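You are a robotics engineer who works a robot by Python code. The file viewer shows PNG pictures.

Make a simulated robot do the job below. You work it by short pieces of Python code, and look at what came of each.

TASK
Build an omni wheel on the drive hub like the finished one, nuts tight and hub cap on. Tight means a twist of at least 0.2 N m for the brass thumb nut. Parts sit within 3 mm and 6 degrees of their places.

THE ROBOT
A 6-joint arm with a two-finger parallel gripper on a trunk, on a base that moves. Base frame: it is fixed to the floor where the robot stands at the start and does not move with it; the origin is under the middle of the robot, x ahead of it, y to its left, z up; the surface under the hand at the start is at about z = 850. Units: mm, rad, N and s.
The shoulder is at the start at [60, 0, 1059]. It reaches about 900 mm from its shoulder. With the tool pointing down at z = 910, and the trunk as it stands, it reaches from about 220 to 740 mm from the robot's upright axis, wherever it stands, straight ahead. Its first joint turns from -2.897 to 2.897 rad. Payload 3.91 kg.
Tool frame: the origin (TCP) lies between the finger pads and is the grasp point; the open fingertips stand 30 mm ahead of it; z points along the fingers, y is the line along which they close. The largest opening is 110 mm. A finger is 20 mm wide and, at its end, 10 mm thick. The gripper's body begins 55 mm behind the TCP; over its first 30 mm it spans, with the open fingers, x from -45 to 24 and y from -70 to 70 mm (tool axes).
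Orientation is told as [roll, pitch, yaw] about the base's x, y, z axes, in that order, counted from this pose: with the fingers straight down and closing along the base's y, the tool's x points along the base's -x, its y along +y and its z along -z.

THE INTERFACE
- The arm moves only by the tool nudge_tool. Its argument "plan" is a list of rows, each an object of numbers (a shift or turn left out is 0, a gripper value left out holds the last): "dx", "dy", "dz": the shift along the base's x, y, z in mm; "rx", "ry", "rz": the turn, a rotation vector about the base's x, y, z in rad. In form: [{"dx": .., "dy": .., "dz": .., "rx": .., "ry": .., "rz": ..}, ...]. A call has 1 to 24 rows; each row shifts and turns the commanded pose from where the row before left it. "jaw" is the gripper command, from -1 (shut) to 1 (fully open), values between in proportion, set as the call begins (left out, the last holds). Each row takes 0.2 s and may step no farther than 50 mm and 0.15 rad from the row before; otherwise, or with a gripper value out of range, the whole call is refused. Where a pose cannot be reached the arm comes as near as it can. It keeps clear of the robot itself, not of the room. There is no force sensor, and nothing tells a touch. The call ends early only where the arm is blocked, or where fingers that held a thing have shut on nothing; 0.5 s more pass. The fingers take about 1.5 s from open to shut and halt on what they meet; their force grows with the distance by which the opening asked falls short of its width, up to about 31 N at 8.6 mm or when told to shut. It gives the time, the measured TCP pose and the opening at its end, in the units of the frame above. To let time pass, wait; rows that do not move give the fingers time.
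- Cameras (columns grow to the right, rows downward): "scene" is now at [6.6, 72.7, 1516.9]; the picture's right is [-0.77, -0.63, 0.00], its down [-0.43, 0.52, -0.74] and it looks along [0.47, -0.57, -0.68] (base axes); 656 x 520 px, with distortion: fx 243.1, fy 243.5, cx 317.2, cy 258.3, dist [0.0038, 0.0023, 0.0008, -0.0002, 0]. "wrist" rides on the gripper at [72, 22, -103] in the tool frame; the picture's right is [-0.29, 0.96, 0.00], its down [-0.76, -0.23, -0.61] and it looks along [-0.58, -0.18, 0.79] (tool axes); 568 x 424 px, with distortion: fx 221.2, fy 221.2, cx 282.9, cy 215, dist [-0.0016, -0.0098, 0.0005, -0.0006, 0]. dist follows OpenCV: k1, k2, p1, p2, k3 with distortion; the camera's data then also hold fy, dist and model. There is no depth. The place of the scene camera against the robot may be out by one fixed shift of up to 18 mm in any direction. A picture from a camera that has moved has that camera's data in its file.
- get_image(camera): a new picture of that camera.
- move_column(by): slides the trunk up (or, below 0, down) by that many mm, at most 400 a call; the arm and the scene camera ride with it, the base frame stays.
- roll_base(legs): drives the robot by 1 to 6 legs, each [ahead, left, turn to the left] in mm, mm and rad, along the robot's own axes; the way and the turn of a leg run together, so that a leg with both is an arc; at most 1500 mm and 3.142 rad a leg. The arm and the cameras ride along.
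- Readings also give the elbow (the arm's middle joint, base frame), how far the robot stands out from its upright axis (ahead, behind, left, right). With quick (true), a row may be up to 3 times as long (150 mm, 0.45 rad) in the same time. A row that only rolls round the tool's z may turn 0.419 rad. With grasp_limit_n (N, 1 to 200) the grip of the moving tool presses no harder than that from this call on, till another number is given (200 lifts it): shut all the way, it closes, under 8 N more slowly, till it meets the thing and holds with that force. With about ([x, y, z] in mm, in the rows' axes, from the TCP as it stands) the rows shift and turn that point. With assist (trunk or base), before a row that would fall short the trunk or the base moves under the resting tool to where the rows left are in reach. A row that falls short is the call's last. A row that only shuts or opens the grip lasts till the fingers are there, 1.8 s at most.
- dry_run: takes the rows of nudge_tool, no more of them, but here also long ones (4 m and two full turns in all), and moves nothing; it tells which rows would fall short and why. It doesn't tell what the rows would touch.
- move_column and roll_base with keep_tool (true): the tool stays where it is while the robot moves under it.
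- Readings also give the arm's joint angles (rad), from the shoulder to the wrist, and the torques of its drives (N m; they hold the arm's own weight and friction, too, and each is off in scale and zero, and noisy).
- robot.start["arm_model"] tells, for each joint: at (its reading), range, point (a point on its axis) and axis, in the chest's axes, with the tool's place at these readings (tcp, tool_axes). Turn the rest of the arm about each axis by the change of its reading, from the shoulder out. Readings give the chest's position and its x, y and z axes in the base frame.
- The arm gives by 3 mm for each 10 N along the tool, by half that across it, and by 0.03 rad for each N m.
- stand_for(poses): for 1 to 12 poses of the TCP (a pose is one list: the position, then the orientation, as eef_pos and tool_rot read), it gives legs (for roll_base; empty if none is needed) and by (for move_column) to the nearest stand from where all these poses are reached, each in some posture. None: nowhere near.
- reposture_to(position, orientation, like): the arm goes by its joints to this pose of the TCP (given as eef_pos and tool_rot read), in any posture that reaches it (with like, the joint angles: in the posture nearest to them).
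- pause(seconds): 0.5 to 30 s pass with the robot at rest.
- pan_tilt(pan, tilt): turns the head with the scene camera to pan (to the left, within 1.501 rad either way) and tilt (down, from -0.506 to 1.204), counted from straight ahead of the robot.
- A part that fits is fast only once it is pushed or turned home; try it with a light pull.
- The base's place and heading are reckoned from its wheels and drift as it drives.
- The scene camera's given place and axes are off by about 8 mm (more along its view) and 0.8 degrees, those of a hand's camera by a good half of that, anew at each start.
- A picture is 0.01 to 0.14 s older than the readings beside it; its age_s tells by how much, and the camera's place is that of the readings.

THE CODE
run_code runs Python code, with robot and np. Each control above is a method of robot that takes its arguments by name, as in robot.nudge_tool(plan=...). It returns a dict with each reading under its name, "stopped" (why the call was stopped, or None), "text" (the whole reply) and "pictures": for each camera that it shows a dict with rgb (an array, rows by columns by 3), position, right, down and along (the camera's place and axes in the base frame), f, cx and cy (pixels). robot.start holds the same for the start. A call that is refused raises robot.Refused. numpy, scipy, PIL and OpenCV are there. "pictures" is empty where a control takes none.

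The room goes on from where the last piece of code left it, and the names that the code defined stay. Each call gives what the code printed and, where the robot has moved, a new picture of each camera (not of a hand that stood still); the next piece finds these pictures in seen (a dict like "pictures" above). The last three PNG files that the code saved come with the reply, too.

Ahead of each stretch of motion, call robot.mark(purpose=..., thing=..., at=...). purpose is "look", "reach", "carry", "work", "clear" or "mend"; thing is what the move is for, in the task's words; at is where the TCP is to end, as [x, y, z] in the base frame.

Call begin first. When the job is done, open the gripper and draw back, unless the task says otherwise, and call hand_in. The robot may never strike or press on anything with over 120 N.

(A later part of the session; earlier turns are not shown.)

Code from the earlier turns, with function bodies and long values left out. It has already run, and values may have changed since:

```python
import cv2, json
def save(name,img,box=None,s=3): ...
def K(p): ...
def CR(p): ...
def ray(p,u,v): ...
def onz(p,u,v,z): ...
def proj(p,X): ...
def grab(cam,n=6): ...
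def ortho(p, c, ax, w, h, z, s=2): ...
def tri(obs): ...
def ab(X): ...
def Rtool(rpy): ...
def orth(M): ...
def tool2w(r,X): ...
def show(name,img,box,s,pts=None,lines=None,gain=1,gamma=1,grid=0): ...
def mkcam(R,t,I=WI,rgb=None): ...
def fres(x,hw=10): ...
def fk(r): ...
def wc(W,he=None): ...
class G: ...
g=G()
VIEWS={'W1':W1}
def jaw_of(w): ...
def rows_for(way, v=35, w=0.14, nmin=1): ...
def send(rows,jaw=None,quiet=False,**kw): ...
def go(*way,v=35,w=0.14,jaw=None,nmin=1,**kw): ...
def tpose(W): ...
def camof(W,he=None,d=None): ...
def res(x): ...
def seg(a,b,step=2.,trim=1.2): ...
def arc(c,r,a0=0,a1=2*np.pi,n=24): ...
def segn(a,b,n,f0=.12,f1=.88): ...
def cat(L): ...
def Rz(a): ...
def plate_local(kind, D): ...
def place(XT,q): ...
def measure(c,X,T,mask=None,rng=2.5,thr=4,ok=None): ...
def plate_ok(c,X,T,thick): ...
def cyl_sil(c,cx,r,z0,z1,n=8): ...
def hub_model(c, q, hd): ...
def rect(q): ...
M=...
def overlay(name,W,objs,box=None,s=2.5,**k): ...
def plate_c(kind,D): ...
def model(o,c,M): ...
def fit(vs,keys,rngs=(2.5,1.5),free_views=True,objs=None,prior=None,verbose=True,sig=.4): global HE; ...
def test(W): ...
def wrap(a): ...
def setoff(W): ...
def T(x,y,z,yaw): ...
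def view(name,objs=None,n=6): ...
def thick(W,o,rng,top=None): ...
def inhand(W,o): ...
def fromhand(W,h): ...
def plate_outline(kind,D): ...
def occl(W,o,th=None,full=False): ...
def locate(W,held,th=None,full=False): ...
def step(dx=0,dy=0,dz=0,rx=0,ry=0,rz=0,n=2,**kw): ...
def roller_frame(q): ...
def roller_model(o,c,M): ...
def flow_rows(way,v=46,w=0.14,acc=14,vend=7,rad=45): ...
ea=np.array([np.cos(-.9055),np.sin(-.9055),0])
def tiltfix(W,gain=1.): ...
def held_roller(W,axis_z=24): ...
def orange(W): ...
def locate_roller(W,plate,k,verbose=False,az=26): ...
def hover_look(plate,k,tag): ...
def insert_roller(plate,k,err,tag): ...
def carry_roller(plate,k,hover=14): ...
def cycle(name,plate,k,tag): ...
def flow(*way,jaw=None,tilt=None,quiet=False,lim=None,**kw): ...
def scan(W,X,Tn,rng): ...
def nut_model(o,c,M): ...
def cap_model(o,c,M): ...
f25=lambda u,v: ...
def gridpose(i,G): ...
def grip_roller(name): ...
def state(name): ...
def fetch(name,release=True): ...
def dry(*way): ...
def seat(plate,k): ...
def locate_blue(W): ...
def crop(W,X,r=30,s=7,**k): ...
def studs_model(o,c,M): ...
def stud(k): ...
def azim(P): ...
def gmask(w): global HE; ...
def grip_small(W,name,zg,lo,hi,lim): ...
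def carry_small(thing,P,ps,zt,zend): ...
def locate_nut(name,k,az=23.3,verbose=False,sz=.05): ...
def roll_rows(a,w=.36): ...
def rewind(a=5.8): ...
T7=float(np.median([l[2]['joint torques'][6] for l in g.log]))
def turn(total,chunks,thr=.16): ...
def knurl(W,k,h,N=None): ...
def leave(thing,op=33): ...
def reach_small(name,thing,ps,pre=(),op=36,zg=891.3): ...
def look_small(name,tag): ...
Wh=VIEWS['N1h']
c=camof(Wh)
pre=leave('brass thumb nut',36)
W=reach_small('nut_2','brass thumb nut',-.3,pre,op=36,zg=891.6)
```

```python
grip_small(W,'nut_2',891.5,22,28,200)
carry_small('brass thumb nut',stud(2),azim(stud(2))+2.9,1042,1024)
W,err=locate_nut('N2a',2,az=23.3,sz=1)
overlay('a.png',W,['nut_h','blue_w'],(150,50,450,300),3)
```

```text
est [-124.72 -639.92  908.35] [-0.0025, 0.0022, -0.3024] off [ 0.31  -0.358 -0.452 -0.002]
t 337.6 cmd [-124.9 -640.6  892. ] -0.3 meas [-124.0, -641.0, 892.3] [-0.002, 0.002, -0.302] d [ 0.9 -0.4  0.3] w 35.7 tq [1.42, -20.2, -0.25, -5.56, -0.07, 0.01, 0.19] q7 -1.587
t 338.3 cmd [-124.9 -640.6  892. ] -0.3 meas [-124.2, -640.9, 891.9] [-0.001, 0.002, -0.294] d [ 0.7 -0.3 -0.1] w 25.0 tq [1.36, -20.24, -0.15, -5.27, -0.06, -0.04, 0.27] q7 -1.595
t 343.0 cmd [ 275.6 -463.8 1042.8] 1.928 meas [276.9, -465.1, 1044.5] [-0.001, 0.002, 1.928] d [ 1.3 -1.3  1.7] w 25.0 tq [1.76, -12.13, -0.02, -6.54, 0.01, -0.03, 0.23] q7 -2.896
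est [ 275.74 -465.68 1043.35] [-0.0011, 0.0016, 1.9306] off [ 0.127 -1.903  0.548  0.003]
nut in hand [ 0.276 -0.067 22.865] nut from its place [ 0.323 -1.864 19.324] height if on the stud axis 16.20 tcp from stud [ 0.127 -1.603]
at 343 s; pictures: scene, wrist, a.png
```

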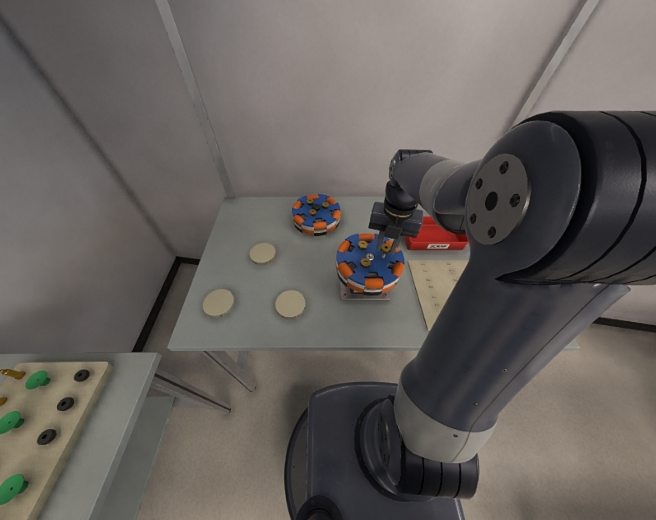

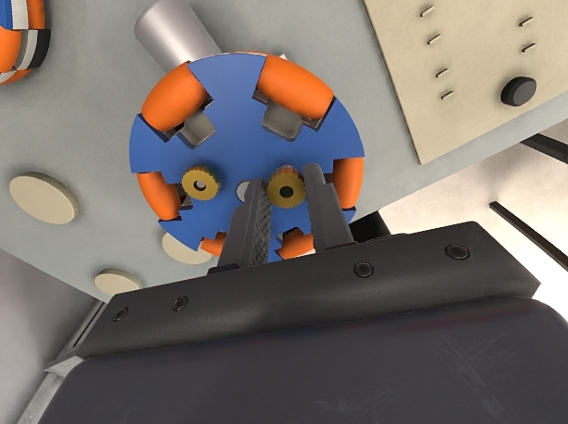

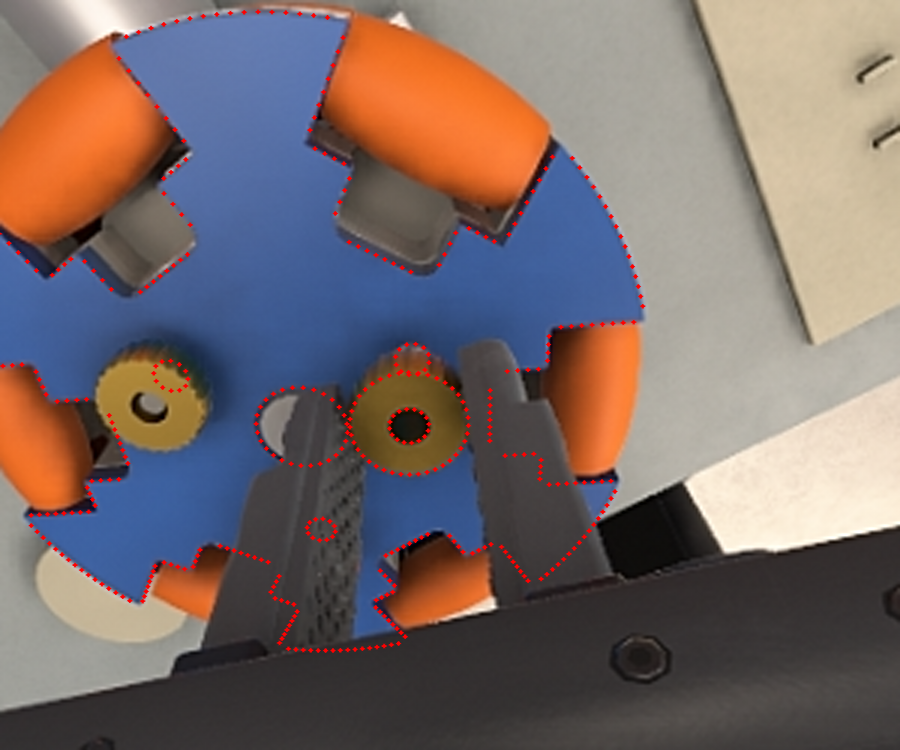

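```python
send([dict(dx=-.2,dy=1.2,dz=-2.5),dict(dx=-.05,dy=.45,dz=-2)])
W,err=locate_nut('N2b',2,az=23.3)
if np.hypot(*err[:2])<1.0:
    e=err[:2]*.8
    send([dict(dx=-float(e[0]),dy=-float(e[1]),dz=-1.5),dict(dz=-3),dict(dz=-3),dict(dz=-2)])
    W,err=locate_nut('N2c',2); print(knurl(W,2,err[2],24))
```

```text
t 343.7 cmd [ 275.4 -462.1 1038.3] 1.928 meas [276.0, -462.4, 1038.9] [0.001, 0.002, 1.928] d [ 0.6 -0.3  0.6] w 25.0 tq [1.6, -12.17, -0.38, -6.01, -0.01, -0.05, 0.27] q7 -2.892
est [ 274.82 -463.11 1039.09] [-0.0, 0.0023, 1.93] off [-0.548 -0.976  0.786  0.002]
nut in hand [ 0.018 -0.107 23.296] nut from its place [-0.672  0.946 14.631] height if on the stud axis 16.29 tcp from stud [-0.798  0.974]
at 344 s; pictures: scene, wrist
```

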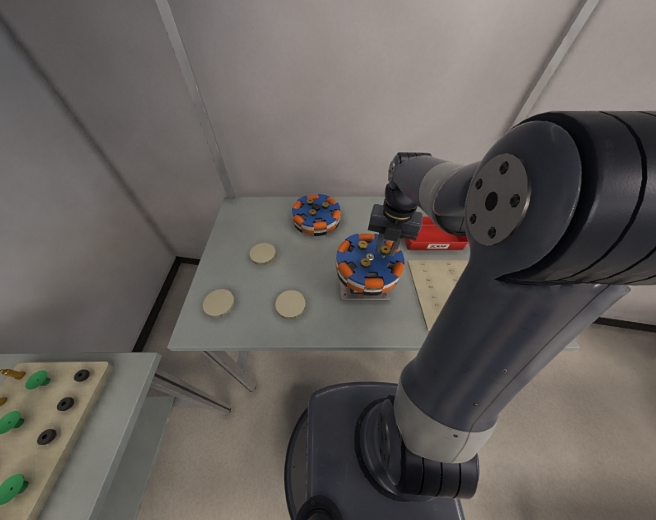

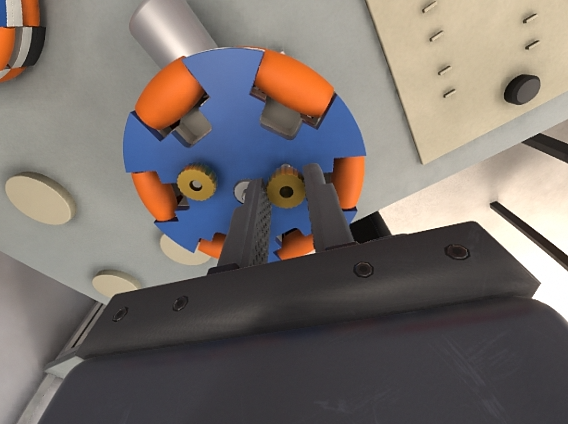

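```python
send([dict(dx=.45,dy=-.65,dz=-.8),dict(dz=-2),dict(dz=-2.7),dict(dz=-2.5),dict(dz=-1.8)])
W,err=locate_nut('N2c',2); print(knurl(W,2,err[2],24))
```

```text
t 345.0 cmd [ 275.8 -462.8 1028.5] 1.928 meas [275.4, -462.9, 1029.6] [-0.001, 0.002, 1.928] d [-0.4 -0.1  1.1] w 25.0 tq [2.81, -12.57, -0.23, -6.21, -0.21, -0.23, 0.18] q7 -2.896
est [ 275.28 -463.93 1028.67] [-0.0027, 0.002, 1.9295] off [-0.538 -1.153  0.171  0.002]
nut in hand [-0.044 -0.101 23.298] nut from its place [-0.183  0.202  4.214] height if on the stud axis 4.57 tcp from stud [-0.338  0.147]
[(np.float64(1.7), -0.26), (np.float64(5.1), -1.01)]
at 345 s; pictures: scene, wrist
```

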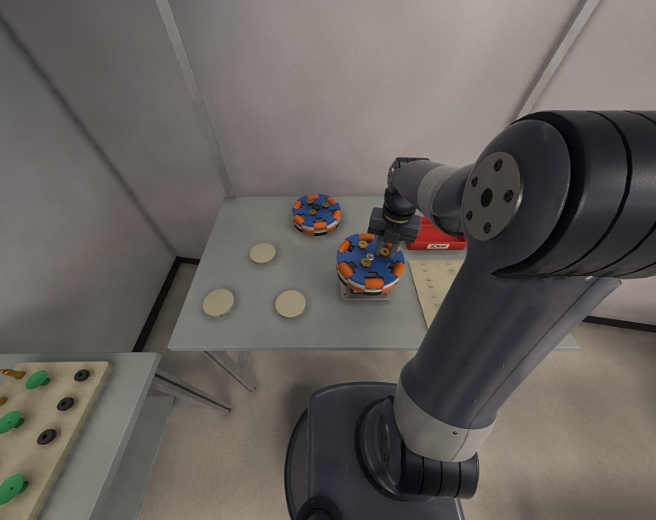

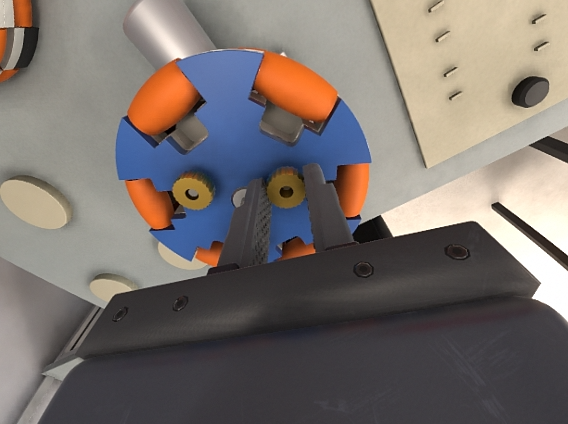

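```python
S_=stud(2)
robot.mark(purpose='work',thing='brass thumb nut',at=[float(S_[0]),float(S_[1]),1024.])
send([dict(dz=-2.4),dict(dz=-2.1)]+roll_rows(-5.8,.39))
W,err=locate_nut('N2d',2); hs=[W['hz']]
assert hs[0]<4.3
for i in range(3):
    rewind(); send(roll_rows(-5.8,.39))
    W,err=locate_nut('N2e%d'%i,2,az=20+i,sz=2); hs.append(W['hz'])
    if hs[-1]>hs[-2]-.5 or abs(g.r['joint torques'][6]-T7)>.18: break
print(hs)
```

```text
t 348.9 cmd [ 275.8 -462.8 1024. ] -3.872 meas [275.9, -463.2, 1027.8] [0.002, 0.002, 2.417] d [ 0.1 -0.4  3.8] w 25.0 tq [2.47, -9.77, -0.06, -4.25, -0.43, 0.06, 0.25] q7 2.902
est [ 275.32 -463.9  1027.21] [-0.0, 0.0029, 2.4183] off [-0.492 -1.115  3.206  0.007]
nut in hand [-0.232 -0.084 23.297] nut from its place [-0.359  0.357  2.749] height if on the stud axis 3.57 tcp from stud [-0.292  0.185]
t 353.4 cmd [ 275.8 -462.8 1024. ] 1.928 meas [276.0, -462.8, 1025.8] [0.001, -0.003, 1.926] d [ 0.2 -0.   1.8] w 24.9 tq [1.46, -12.3, -0.14, -5.88, 0.03, 0.02, 0.23] q7 -2.892
t 357.0 cmd [ 275.8 -462.8 1024. ] -3.872 meas [275.6, -461.4, 1023.6] [0.0, -0.002, 2.41] d [-0.2  1.4 -0.4] w 24.8 tq [1.03, -13.47, -0.07, -5.66, 0.14, 0.2, 0.23] q7 2.911
est [ 275.21 -463.78 1023.57] [-0.0015, -0.0032, 2.4098] off [-0.606 -1.001 -0.431 -0.001]
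nut in hand [ 0.704  0.028 19.883] nut from its place [ 0.071 -0.128  2.525] height if on the stud axis 2.29 tcp from stud [-0.406  0.299]
t 361.8 cmd [ 275.8 -462.8 1024. ] 1.928 meas [275.3, -462.7, 1024.3] [0.002, -0.002, 1.929] d [-0.5  0.1  0.3] w 24.8 tq [0.76, -12.47, 0.11, -6.89, 0.12, -0.2, 0.28] q7 -2.894
t 365.4 cmd [ 275.8 -462.8 1024. ] -3.872 meas [274.3, -462.4, 1023.7] [0.001, -0.005, 2.414] d [-1.5  0.4 -0.3] w 24.8 tq [0.75, -14.47, -0.19, -7.85, 0.17, -0.34, 0.22] q7 2.906
est [ 275.02 -463.63 1022.98] [-0.0019, -0.0046, 2.4163] off [-0.793 -0.848 -1.024  0.005]
nut in hand [ 0.967  0.052 20.465] nut from its place [ 0.052 -0.137  1.348] height if on the stud axis 1.12 tcp from stud [-0.593  0.452]
t 369.9 cmd [ 275.8 -462.8 1024. ] 1.928 meas [275.9, -462.3, 1025.1] [0.005, 0.0, 1.933] d [0.1 0.5 1.1] w 24.6 tq [2.14, -12.32, -0.23, -5.89, -0.33, 0.13, 0.29] q7 -2.897
t 373.6 cmd [ 275.8 -462.8 1024. ] -3.872 meas [275.9, -462.9, 1023.7] [-0.002, 0.001, 2.408] d [ 0.1 -0.1 -0.3] w 24.6 tq [1.05, -13.1, -0.29, -6.79, 0.12, -0.37, 0.22] q7 2.908
est [ 274.94 -463.66 1023.12] [-0.0037, 0.0006, 2.4093] off [-0.871 -0.877 -0.881 -0.002]
nut in hand [ 0.993  0.119 21.404] nut from its place [ 0.05  -0.28   0.557] height if on the stud axis 0.12 tcp from stud [-0.671  0.423]
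[np.float64(3.569262376574784), np.float64(2.289704205920202), np.float64(1.1168711020932278), np.float64(0.12188169683565775)]
at 374 s; pictures: scene, wrist
```

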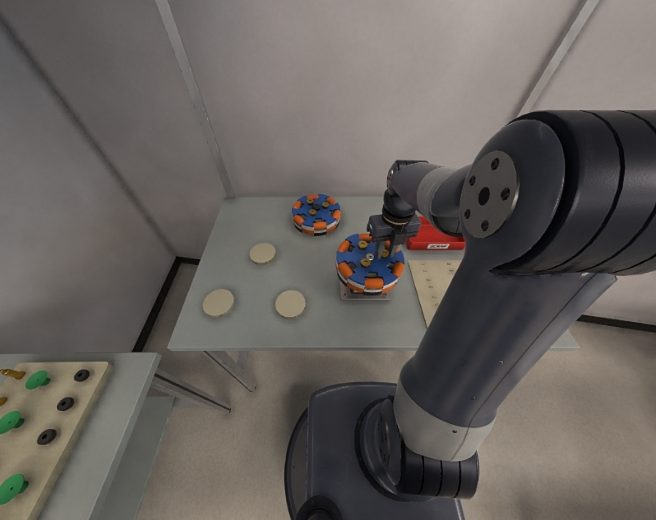

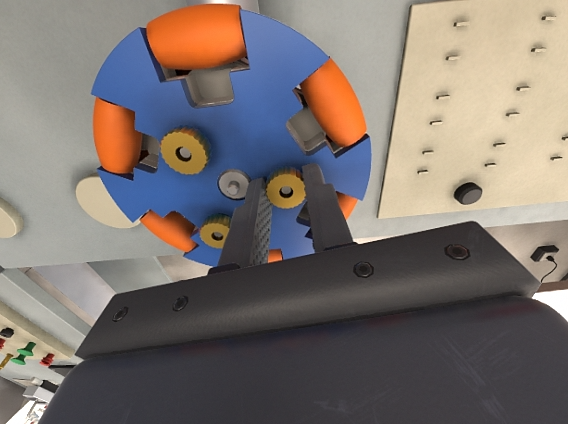

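```python
rewind(5.8); send(roll_rows(-3.6,.33))
W,err=locate_nut('N2h',2,az=22.5,sz=2); print(knurl(W,2,-.4,24))
send([dict(rz=-.38)])
W,err=locate_nut('N2i',2,az=22.5,sz=2); print(knurl(W,2,-.4,24))
```

```text
t 378.1 cmd [ 275.8 -462.8 1024. ] 1.928 meas [276.2, -461.4, 1024.5] [-0.003, -0.006, 1.928] d [0.4 1.4 0.5] w 24.7 tq [1.44, -12.0, -0.24, -6.02, 0.05, -0.04, 0.27] q7 -2.899
t 380.9 cmd [ 275.8 -462.8 1024. ] -1.672 meas [275.9, -462.3, 1025.5] [0.0, 0.002, -1.67] d [0.1 0.5 1.5] w 24.9 tq [2.91, -11.77, -0.25, -5.42, -0.33, 0.24, 0.38] q7 0.705
est [ 275.57 -463.62 1024.49] [0.0004, 0.0017, -1.6699] off [-0.243 -0.84   0.494  0.002]
nut in hand [ 1.43   0.482 20.875] nut from its place [0.591 1.87  2.463] height if on the stud axis -0.79 tcp from stud [-0.043  0.46 ]
[(np.float64(1.4), -2.92), (np.float64(12.7), 1.97)]
t 381.5 cmd [ 275.8 -462.8 1024. ] -2.052 meas [275.9, -462.6, 1025.5] [0.001, 0.001, -2.041] d [0.1 0.2 1.5] w 24.9 tq [2.41, -12.99, -0.39, -5.39, -0.22, 0.42, 0.56] q7 1.073
est [ 275.54 -463.98 1024.62] [0.0018, 0.0025, -2.0407] off [-0.273 -1.195  0.619  0.011]
nut in hand [ 1.134  0.27  22.051] nut from its place [0.74  1.024 1.412] height if on the stud axis -0.69 tcp from stud [-0.073  0.105]
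[(np.float64(1.6), 1.67), (np.float64(7.3), 1.78)]
at 381 s; pictures: scene, wrist
```

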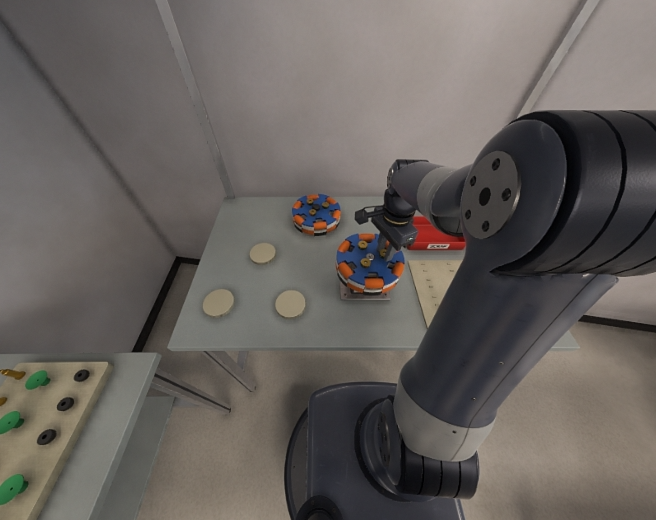

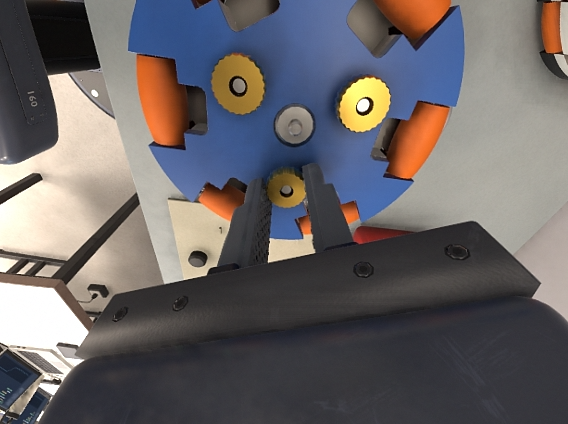

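```python
c=camof(VIEWS['N1h']); print('chock from cap',onz(c,123,233.6,853)-M['cap_0'])
Wp=VIEWS['Pnut_2']; c=camof(Wp); p,R,e=test(Wp)
im=cv2.resize(Wp['rgb'][130:280,200:380].astype(np.uint8),None,fx=6,fy=6,interpolation=cv2.INTER_CUBIC)
def px(X): uv=proj(c,np.array(X)); return ((uv-[200,130]+.5)*6-.5).round().astype(np.int32)
for s in (-1,1):
    for z in (30,20):
        X=[p+R@[x,s*(17.85+y),z] for x,y in ((10,0),(10,10),(-10,10),(-10,0))]
        cv2.polylines(im,[px(X)],True,(255,0,0) if z==30 else (0,255,0),1)
from PIL import Image
Image.fromarray(im).save('a.png')
Wn=VIEWS['N2i']; c=camof(Wn)
im=cv2.resize(Wn['rgb'][40:220,190:410].astype(np.uint8),None,fx=5,fy=5,interpolation=cv2.INTER_CUBIC)
def px(X): uv=proj(c,np.array(X)); return ((uv-[190,40]+.5)*5-.5).round().astype(np.int32)
a=np.linspace(0,2*np.pi,40); C=np.stack([np.cos(a),np.sin(a),0*a],1)
for k in range(3):
    for q in px(np.r_[stud(k)[:2],1000.8]+13*C): cv2.circle(im,tuple(map(int,q)),1,(255,0,0),-1)
for q in px(np.r_[M['studs'][:2],991.5]+4*C[::2]): cv2.circle(im,tuple(map(int,q)),1,(255,0,0),-1)
Image.fromarray(im).save('b.png')
print(proj(c,np.array([M['cap_0']])),M['studs'],M['blue_w'],M['hub'])
```

```text
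chock from cap [ 15.785 -39.787 -12.893]
[[196.025 262.322]] [ 303.976 -441.91   998.012   -0.384] [ 303.228 -441.93   984.659   -0.388    0.002   -0.003] [ 303.869 -441.52   931.683   -0.383]
at 381 s; pictures: a.png, b.png
```

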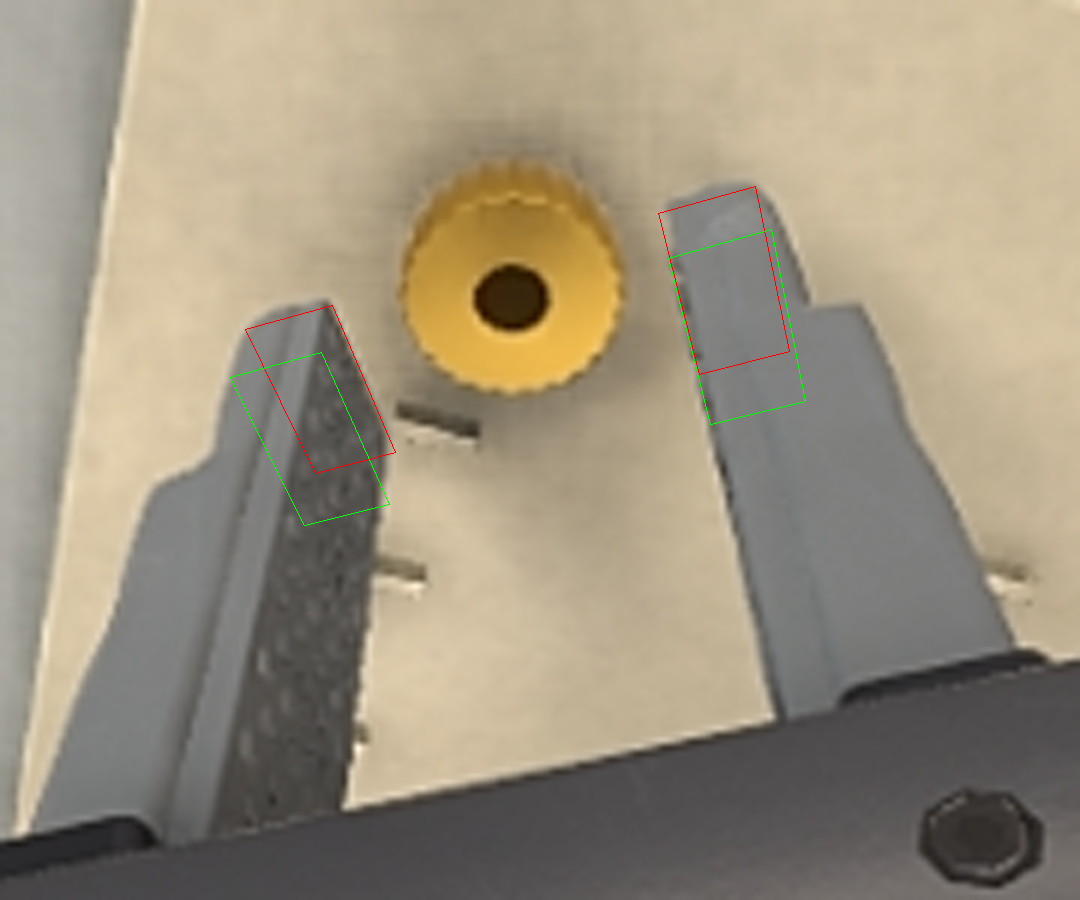

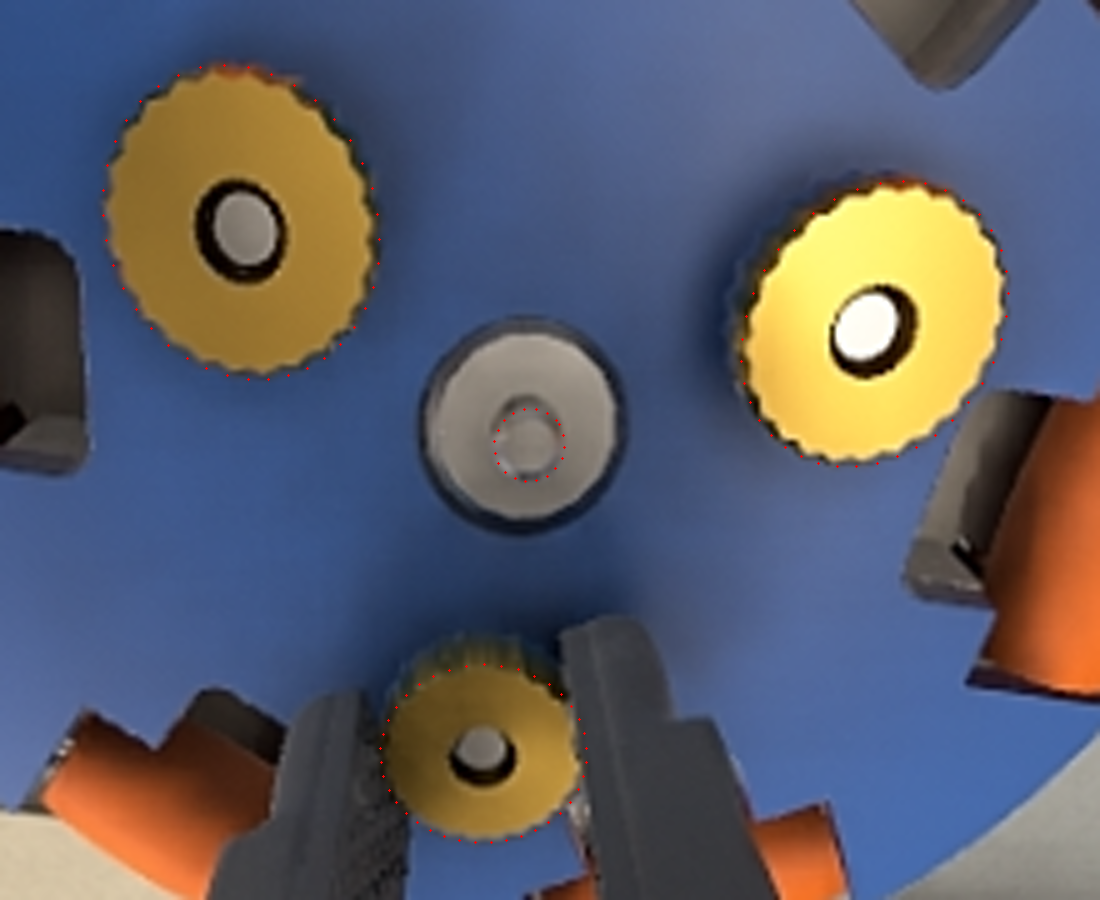

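```python
ps=float(M['studs'][3]+4*np.pi/3-2*np.pi); o6=5.8*np.array([np.cos(ps),np.sin(ps)])
pre=leave('brass thumb nut',42)
p=g.p+g.off[:3]; y0=g.yaw
pre=[T(p[0],p[1],1040,y0-.01),T(p[0],p[1],1062,y0-.04)]
q=M['cap_0'].copy(); q[:2]+=o6
d=p[:2]-q[:2]; c=M['hub'][:2]-q[:2]; u=d/np.linalg.norm(d); s_in=c@u-np.sqrt(max(150**2-(c@c-(c@u)**2),0)); f=float(np.clip((s_in-15)/np.linalg.norm(d),0.05,.8)); m=q[:2]+f*d
robot.mark(purpose='reach',thing='hub cap',at=[float(q[0]),float(q[1]),886.2]); g.off=np.array([-.1,-1.0,-.5,0])
flow(*pre,T(m[0],m[1],1058,y0+(ps-y0)*.45),T(q[0],q[1],945,y0+(ps-y0)*.95),T(q[0],q[1],908,ps),jaw=jaw_of(42),v=49)
W=look_small('cap_0','Pcap'); print(M['cap_0'])
overlay('a.png',W,['cap_0'],(180,80,400,280),4)
```

```text
t 382.0 cmd [ 275.8 -462.8 1024. ] -2.052 meas [275.7, -463.6, 1025.1] [-0.002, 0.003, -2.051] d [-0.1 -0.8  1.1] w 41.7 tq [1.45, -12.1, -0.25, -6.0, -0.03, -0.04, 0.27] q7 1.08
t 385.3 cmd [   6.8 -521.3  908.5] -2.478 meas [8.4, -521.0, 909.5] [0.002, 0.003, -2.476] d [1.6 0.3 1. ] w 41.7 tq [1.15, -14.15, 0.04, -4.27, 0.0, 0.08, 0.24] q7 0.808
   Pcap cap_0 40 med|r| 0.13;
cap_0 [13.6232, -518.4811, 866.0134] +- [0.18, 0.097, 0.419]
est [   8.52 -521.9   908.46] [0.0014, 0.0034, -2.476] off [ 1.763 -0.632 -0.038  0.002]
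[  13.623 -518.481  866.013]
at 385 s; pictures: scene, wrist, a.png
```

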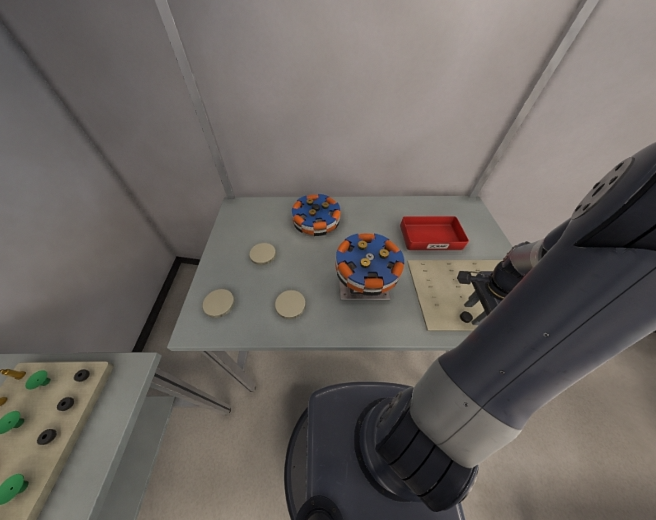

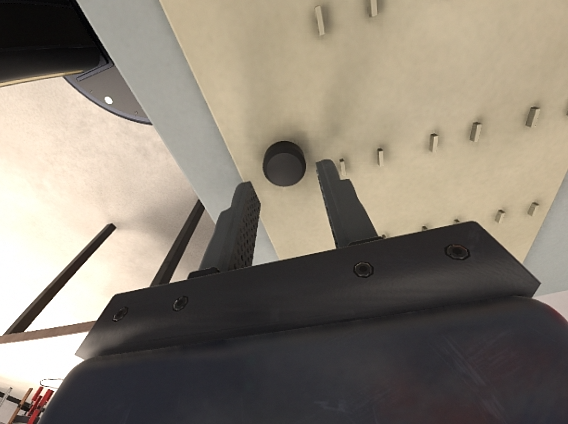

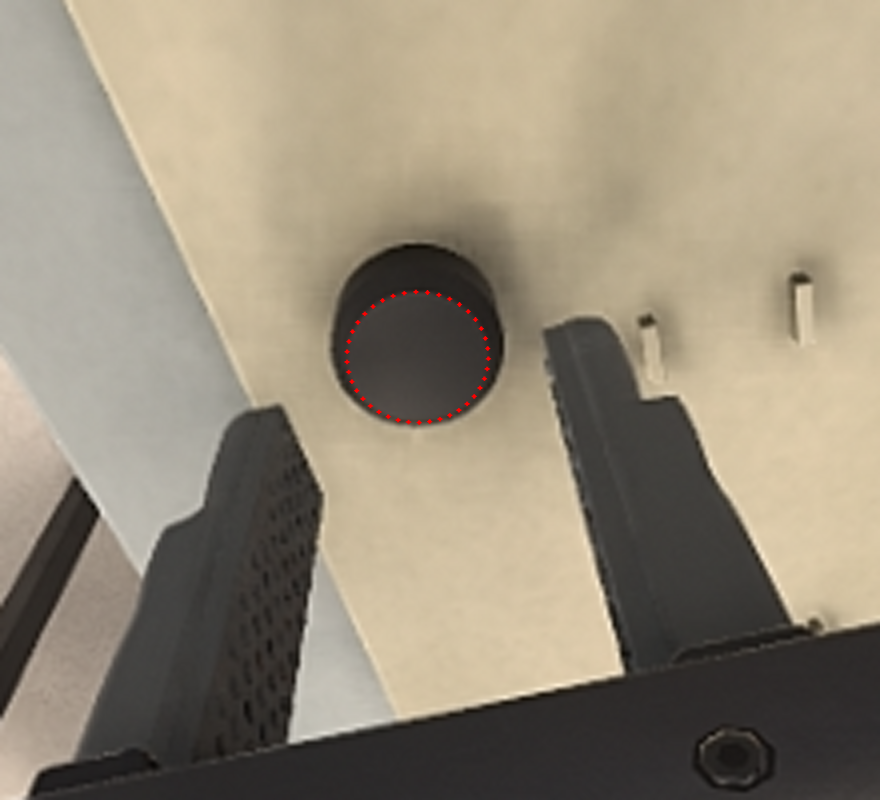

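```python
q=M['cap_0'].copy(); q[:2]+=o6
g.off[0]=1.2
flow(T(q[0],q[1],901,ps),T(q[0],q[1],886.3,ps),v=8)
W=look_small('cap_0','Pcap2'); p,R,e=test(W); h=R.T@(M['cap_0']-p); print('cap in hand',h)
assert 4.6<h[0]<7 and abs(h[1])<2
send([{}],jaw=-1,grasp_limit_n=200)
W=look_small('cap_0','Pcap3'); p,R,e=test(W); cap_h=R.T@(M['cap_0']-p); print('cap in hand',cap_h)
overlay('a.png',W,['cap_0'],(180,80,400,280),4)
```

```text
t 386.3 cmd [   7.9 -521.4  886.3] -2.48 meas [9.2, -520.1, 886.4] [0.002, 0.003, -2.476] d [1.3 1.3 0.1] w 41.7 tq [1.64, -14.81, -0.09, -3.62, 0.01, -0.05, 0.19] q7 0.808
   Pcap2 cap_0 40 med|r| 0.15;
cap_0 [12.9681, -517.4125, 866.1931] +- [0.193, 0.093, 0.392]
est [   8.31 -520.39  885.35] [0.001, 0.0039, -2.4769] off [ 0.459  1.032 -0.989  0.003]
cap in hand [ 5.426  0.509 19.177]
t 387.3 cmd [   7.9 -521.4  886.3] -2.48 meas [8.9, -519.7, 887.8] [0.002, 0.003, -2.476] d [1.  1.7 1.5] w 28.9 tq [1.16, -14.05, -0.13, -3.19, 0.06, 0.03, 0.25] q7 0.81
   Pcap3 cap_0 30 med|r| 0.12;
cap_0 [12.8122, -518.3657, 866.3681] +- [0.207, 0.14, 0.456]
est [   8.59 -521.78  886.79] [0.0014, 0.0027, -2.4757] off [ 0.738 -0.362  0.45   0.005]
cap in hand [ 5.375 -0.108 20.434]
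at 387 s; pictures: scene, wrist, a.png
```

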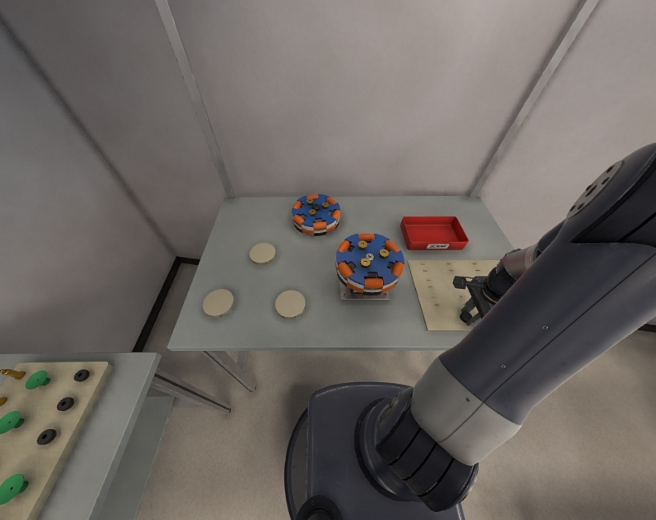

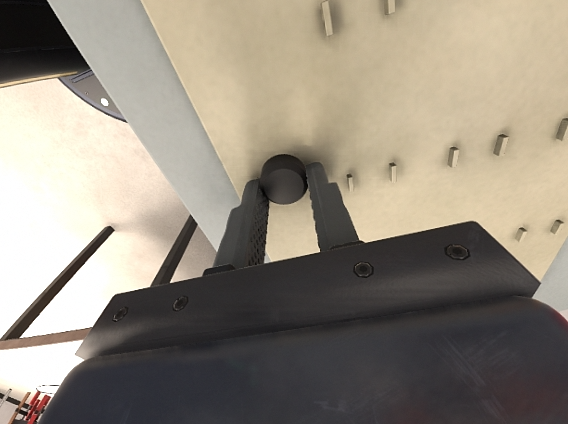

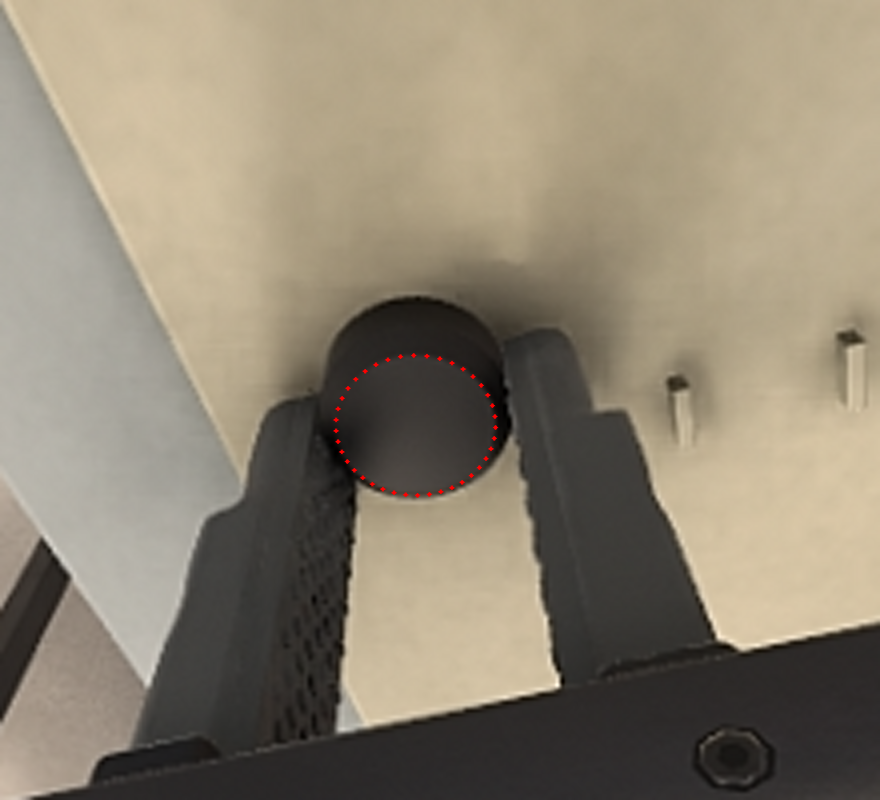

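```python
PIN=np.r_[M['studs'][:2],991.5]
Pt=PIN.copy(); Pt[:2]+=5.4*np.array([np.cos(ps),np.sin(ps)])
carry_small('hub cap',Pt+[.2,.7,0],ps,1038,1020)
def locate_cap(name,az=20.6,sz=.05,verbose=False):
    W=view(name,['blue_w'],n=6); W['d']=np.array([0,-.8,-.2,0,0,0]); a=W['rgb'].astype(int)
    blue=(a[...,2]>a[...,0]+25).astype(np.uint8)
    W['mask_blue_w']=W['mask']|(cv2.dilate(blue,np.ones((7,7),np.uint8))==0)
    fit([name],[],rngs=(4,2.5,1.2),verbose=verbose); p,R,e=test(W); M['cap_h']=p+R@[5.4,0,az]; q0=M['cap_h'].copy()
    fit([name],['cap_h'],objs=['cap_h'],rngs=(3,2,1.2),free_views=False,verbose=verbose,prior=lambda m:(m['cap_h']-q0)/[3,3,sz]); setoff(W)
    err=M['cap_h']-np.r_[PIN[:2],M['blue_w'][2]+15]
    c=camof(W); d=M['cap_h']-c['position']; t=(PIN[:2]-c['position'][:2])@d[:2]/(d[:2]@d[:2]); W['hz']=c['position'][2]+t*d[2]-M['blue_w'][2]-15
    print('cap in hand',R.T@(M['cap_h']-p),'cap from its place',err,'height if on the axis %.2f'%W['hz'],'tcp',p.round(2))
    print('nuts in tool frame',[(R.T@(np.r_[stud(k)[:2],1001]-p)).round(1) for k in range(3)]); return W,err
W,err=locate_cap('C1',verbose=True)
overlay('a.png',W,['cap_h','blue_w'],(150,50,450,300),3)
```

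```text
t 390.7 cmd [ 299.9 -444.2 1038.8] -2.478 meas [299.3, -443.9, 1038.1] [0.0, -0.004, -2.476] d [-0.6  0.3 -0.7] w 28.9 tq [2.01, -12.67, -0.13, -5.78, 0.04, -0.08, 0.18] q7 1.59
   C1 blue_w 224 med|r| 0.14;
C1 [-0.2273, -1.0959, -0.9063, 0.0001, 0.0004, 0.0006] +- [0.0797, 0.0875, 0.06, 0.0011, 0.0012, 0.0006]
   C1 cap_h 21 med|r| 0.10;
cap_h [302.965, -441.4272, 1015.977] +- [0.084, 0.1, 0.05]
est [ 298.88 -444.76 1036.59] [-0.0006, -0.003, -2.4758] off [-1.037 -0.524 -2.206  0.002]
cap in hand [ 5.328 -0.088 20.601] cap from its place [-1.011  0.483 16.318] height if on the axis 17.64 tcp [ 298.88 -444.76 1036.59]
nuts in tool frame [array([23.8, 32.1, 35.5]), array([ 23.9, -30.2,  35.5]), array([-30.1,   0.8,  35.7])]
at 391 s; pictures: scene, wrist, a.png
```

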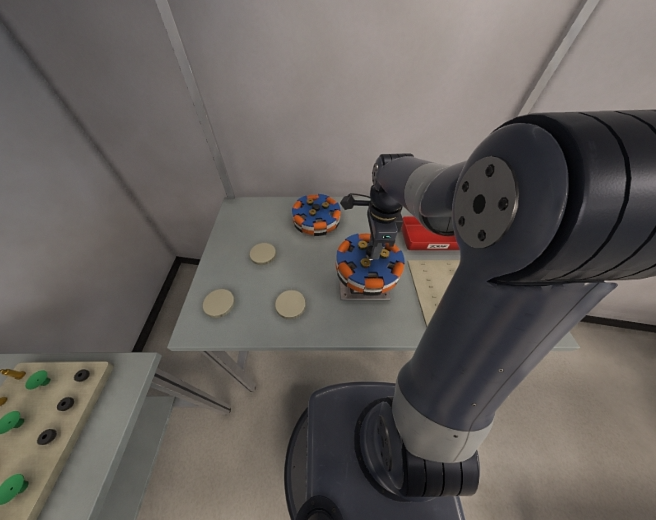

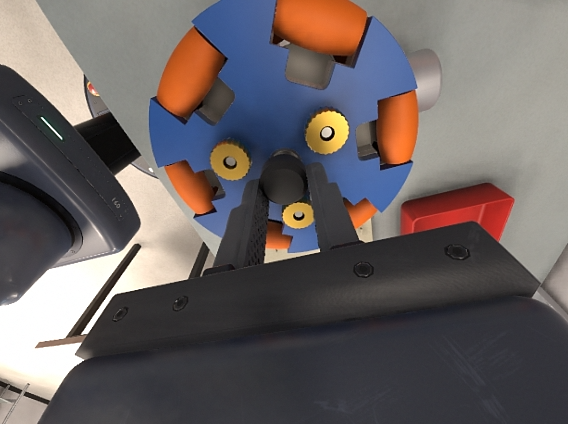

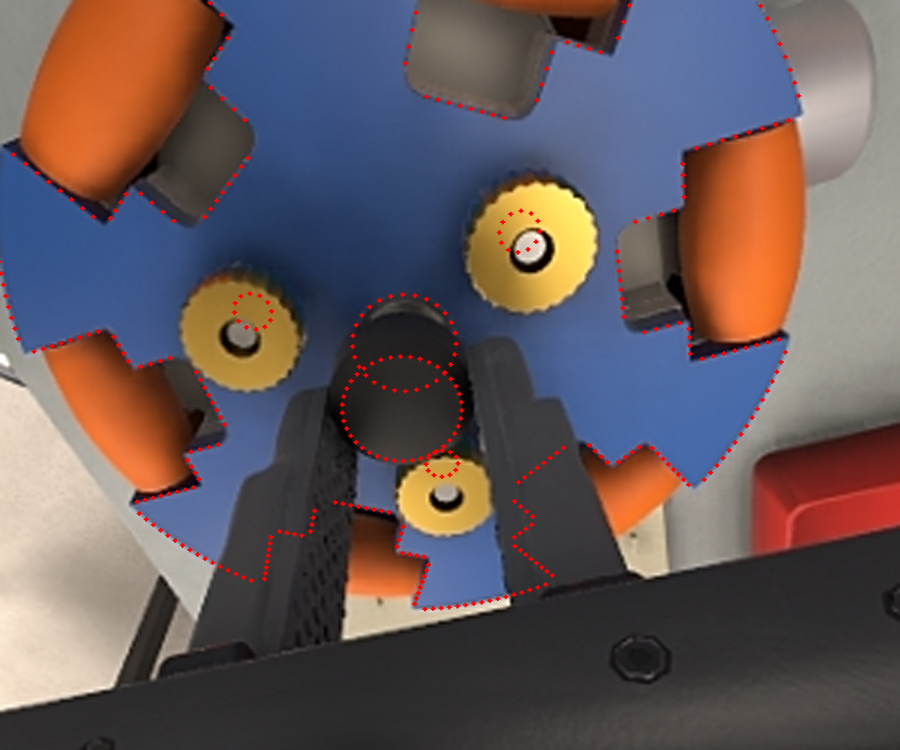

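```python
send([dict(dx=.6,dy=-.3,dz=-3.5),dict(dx=.2,dy=-.05,dz=-3.2),dict(dz=-2)])
W,err=locate_cap('C2')
if np.hypot(*err[:2])<1.3:
    e=err[:2]*.7
    send([dict(dx=-float(e[0]),dy=-float(e[1]),dz=-1),dict(dz=-2.5),dict(dz=-2.5),dict(dz=-2)])
    W,err=locate_cap('C3')
```

```text
t 391.5 cmd [ 300.7 -444.6 1030.1] -2.478 meas [299.8, -443.4, 1029.4] [0.0, -0.004, -2.476] d [-0.9  1.2 -0.7] w 28.9 tq [1.78, -12.91, -0.16, -5.79, -0.03, -0.04, 0.28] q7 1.59
est [ 298.98 -444.97 1029.29] [0.0002, -0.0029, -2.4758] off [-1.737 -0.388 -0.813  0.002]
cap in hand [ 5.312 -0.077 20.6  ] cap from its place [-0.906  0.239  9.012] height if on the axis 10.32 tcp [ 298.98 -444.97 1029.29]
nuts in tool frame [array([23.8, 31.9, 28.2]), array([ 24. , -30.5,  28.2]), array([-30.1,   0.6,  28.4])]
t 392.6 cmd [ 301.4 -444.8 1022.1] -2.478 meas [300.2, -445.2, 1022.5] [-0.002, -0.004, -2.476] d [-1.2 -0.4  0.4] w 28.9 tq [1.91, -12.73, 0.02, -5.95, -0.06, -0.14, 0.19] q7 1.588
est [ 299.53 -445.8  1021.73] [-0.0022, -0.002, -2.4756] off [-1.825 -1.044 -0.367  0.003]
cap in hand [ 5.348 -0.085 20.6  ] cap from its place [-0.354 -0.506  1.463] height if on the axis 2.35 tcp [ 299.53 -445.8  1021.73]
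nuts in tool frame [array([23.9, 31. , 20.6]), array([ 24. , -31.4,  20.8]), array([-30.1,  -0.4,  20.8])]
at 393 s; pictures: scene, wrist
```

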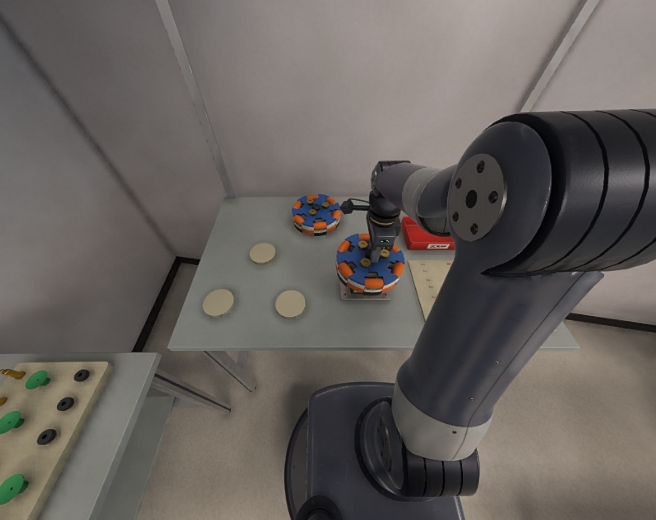

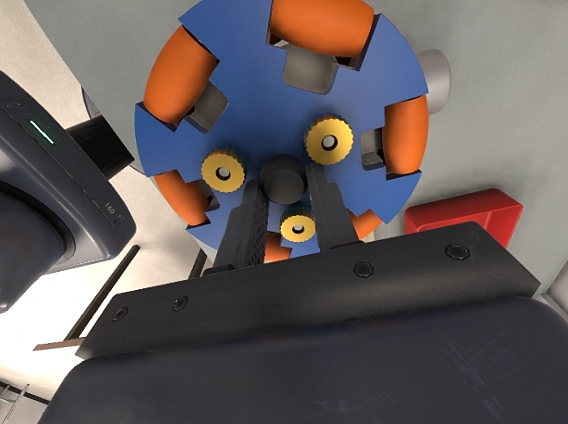

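```python
robot.mark(purpose='work',thing='hub cap',at=[float(Pt[0]),float(Pt[1]),1020.])
send([dict(dx=.15,dy=.2,dz=-2),dict(dz=-2.2),dict(dz=-2.2),dict(dz=-1.8)])
W,err=locate_cap('C4',sz=1.5)
overlay('a.png',W,['cap_h'],(190,100,380,260),5)
```

```text
t 393.6 cmd [ 301.5 -444.6 1013.9] -2.478 meas [299.1, -444.0, 1018.9] [0.0, -0.004, -2.476] d [-2.4  0.6  5. ] w 28.9 tq [0.91, -6.09, -0.2, -3.75, 0.22, -0.94, 0.24] q7 1.588
est [ 299.28 -445.39 1019.4 ] [0.0019, -0.0019, -2.4759] off [-2.226 -0.834  5.499  0.002]
cap in hand [ 5.516 -0.08  20.108] cap from its place [-0.413 -0.061 -0.378] height if on the axis 0.32 tcp [ 299.28 -445.39 1019.4 ]
nuts in tool frame [array([23.8, 31.3, 18.4]), array([ 23.9, -31. ,  18.3]), array([-30.1,   0.1,  18.5])]
at 394 s; pictures: scene, wrist, a.png
```

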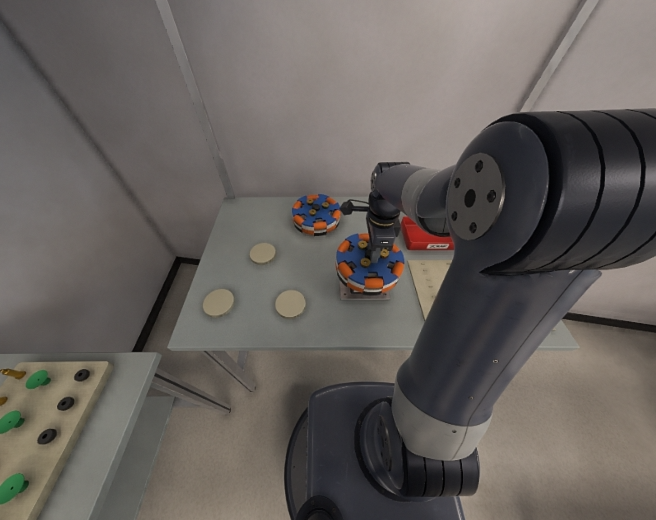

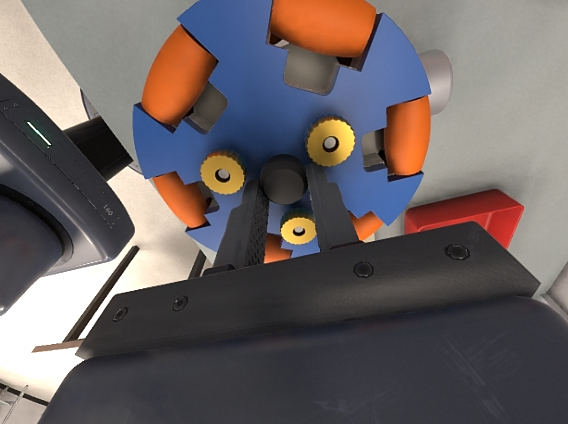

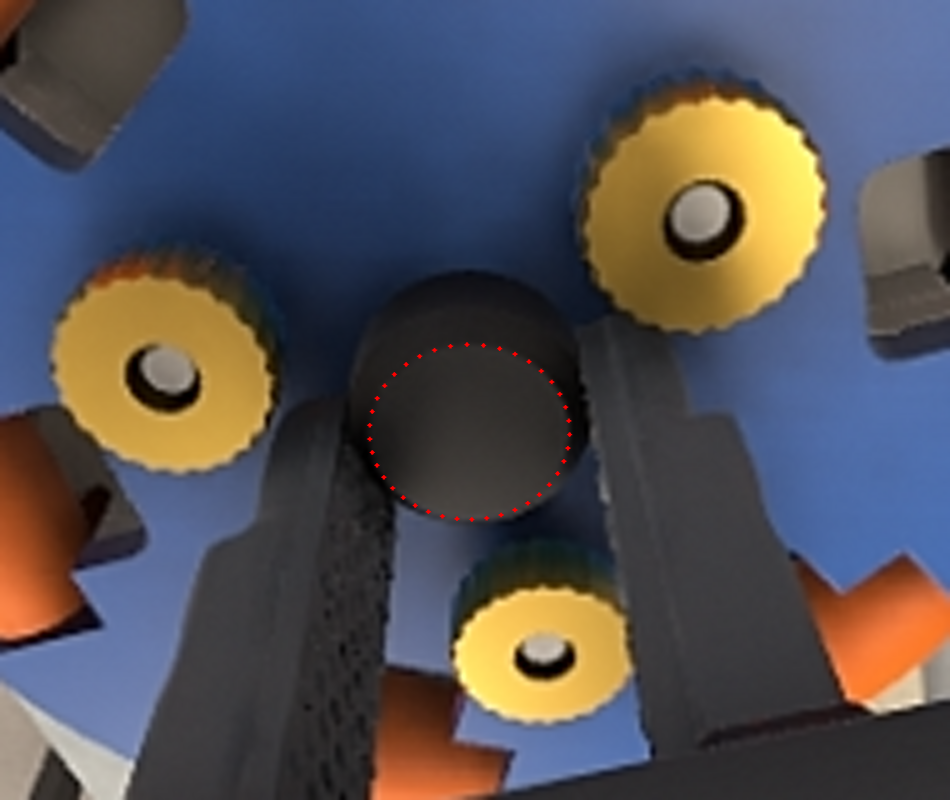

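```python
send([dict(dz=3),dict(dz=3),dict(dz=2.4)])
W,err=locate_cap('C5',sz=1.5)
overlay('a.png',W,['cap_h'],(190,100,380,260),5)
```

```text
t 394.4 cmd [ 301.5 -444.6 1022.3] -2.478 meas [299.2, -444.1, 1018.9] [0.0, -0.004, -2.476] d [-2.3  0.5 -3.4] w 28.9 tq [0.79, -15.72, -0.17, -8.48, 0.12, -0.26, 0.29] q7 1.59
est [ 299.31 -445.38 1019.44] [0.0014, -0.0025, -2.4763] off [-2.199 -0.828 -2.859  0.002]
cap in hand [ 5.663 -0.095 19.888] cap from its place [-0.294  0.047 -0.12 ] height if on the axis 0.32 tcp [ 299.31 -445.38 1019.44]
nuts in tool frame [array([23.8, 31.3, 18.4]), array([ 23.9, -31. ,  18.3]), array([-30.1,   0.1,  18.5])]
at 394 s; pictures: scene, wrist, a.png
```

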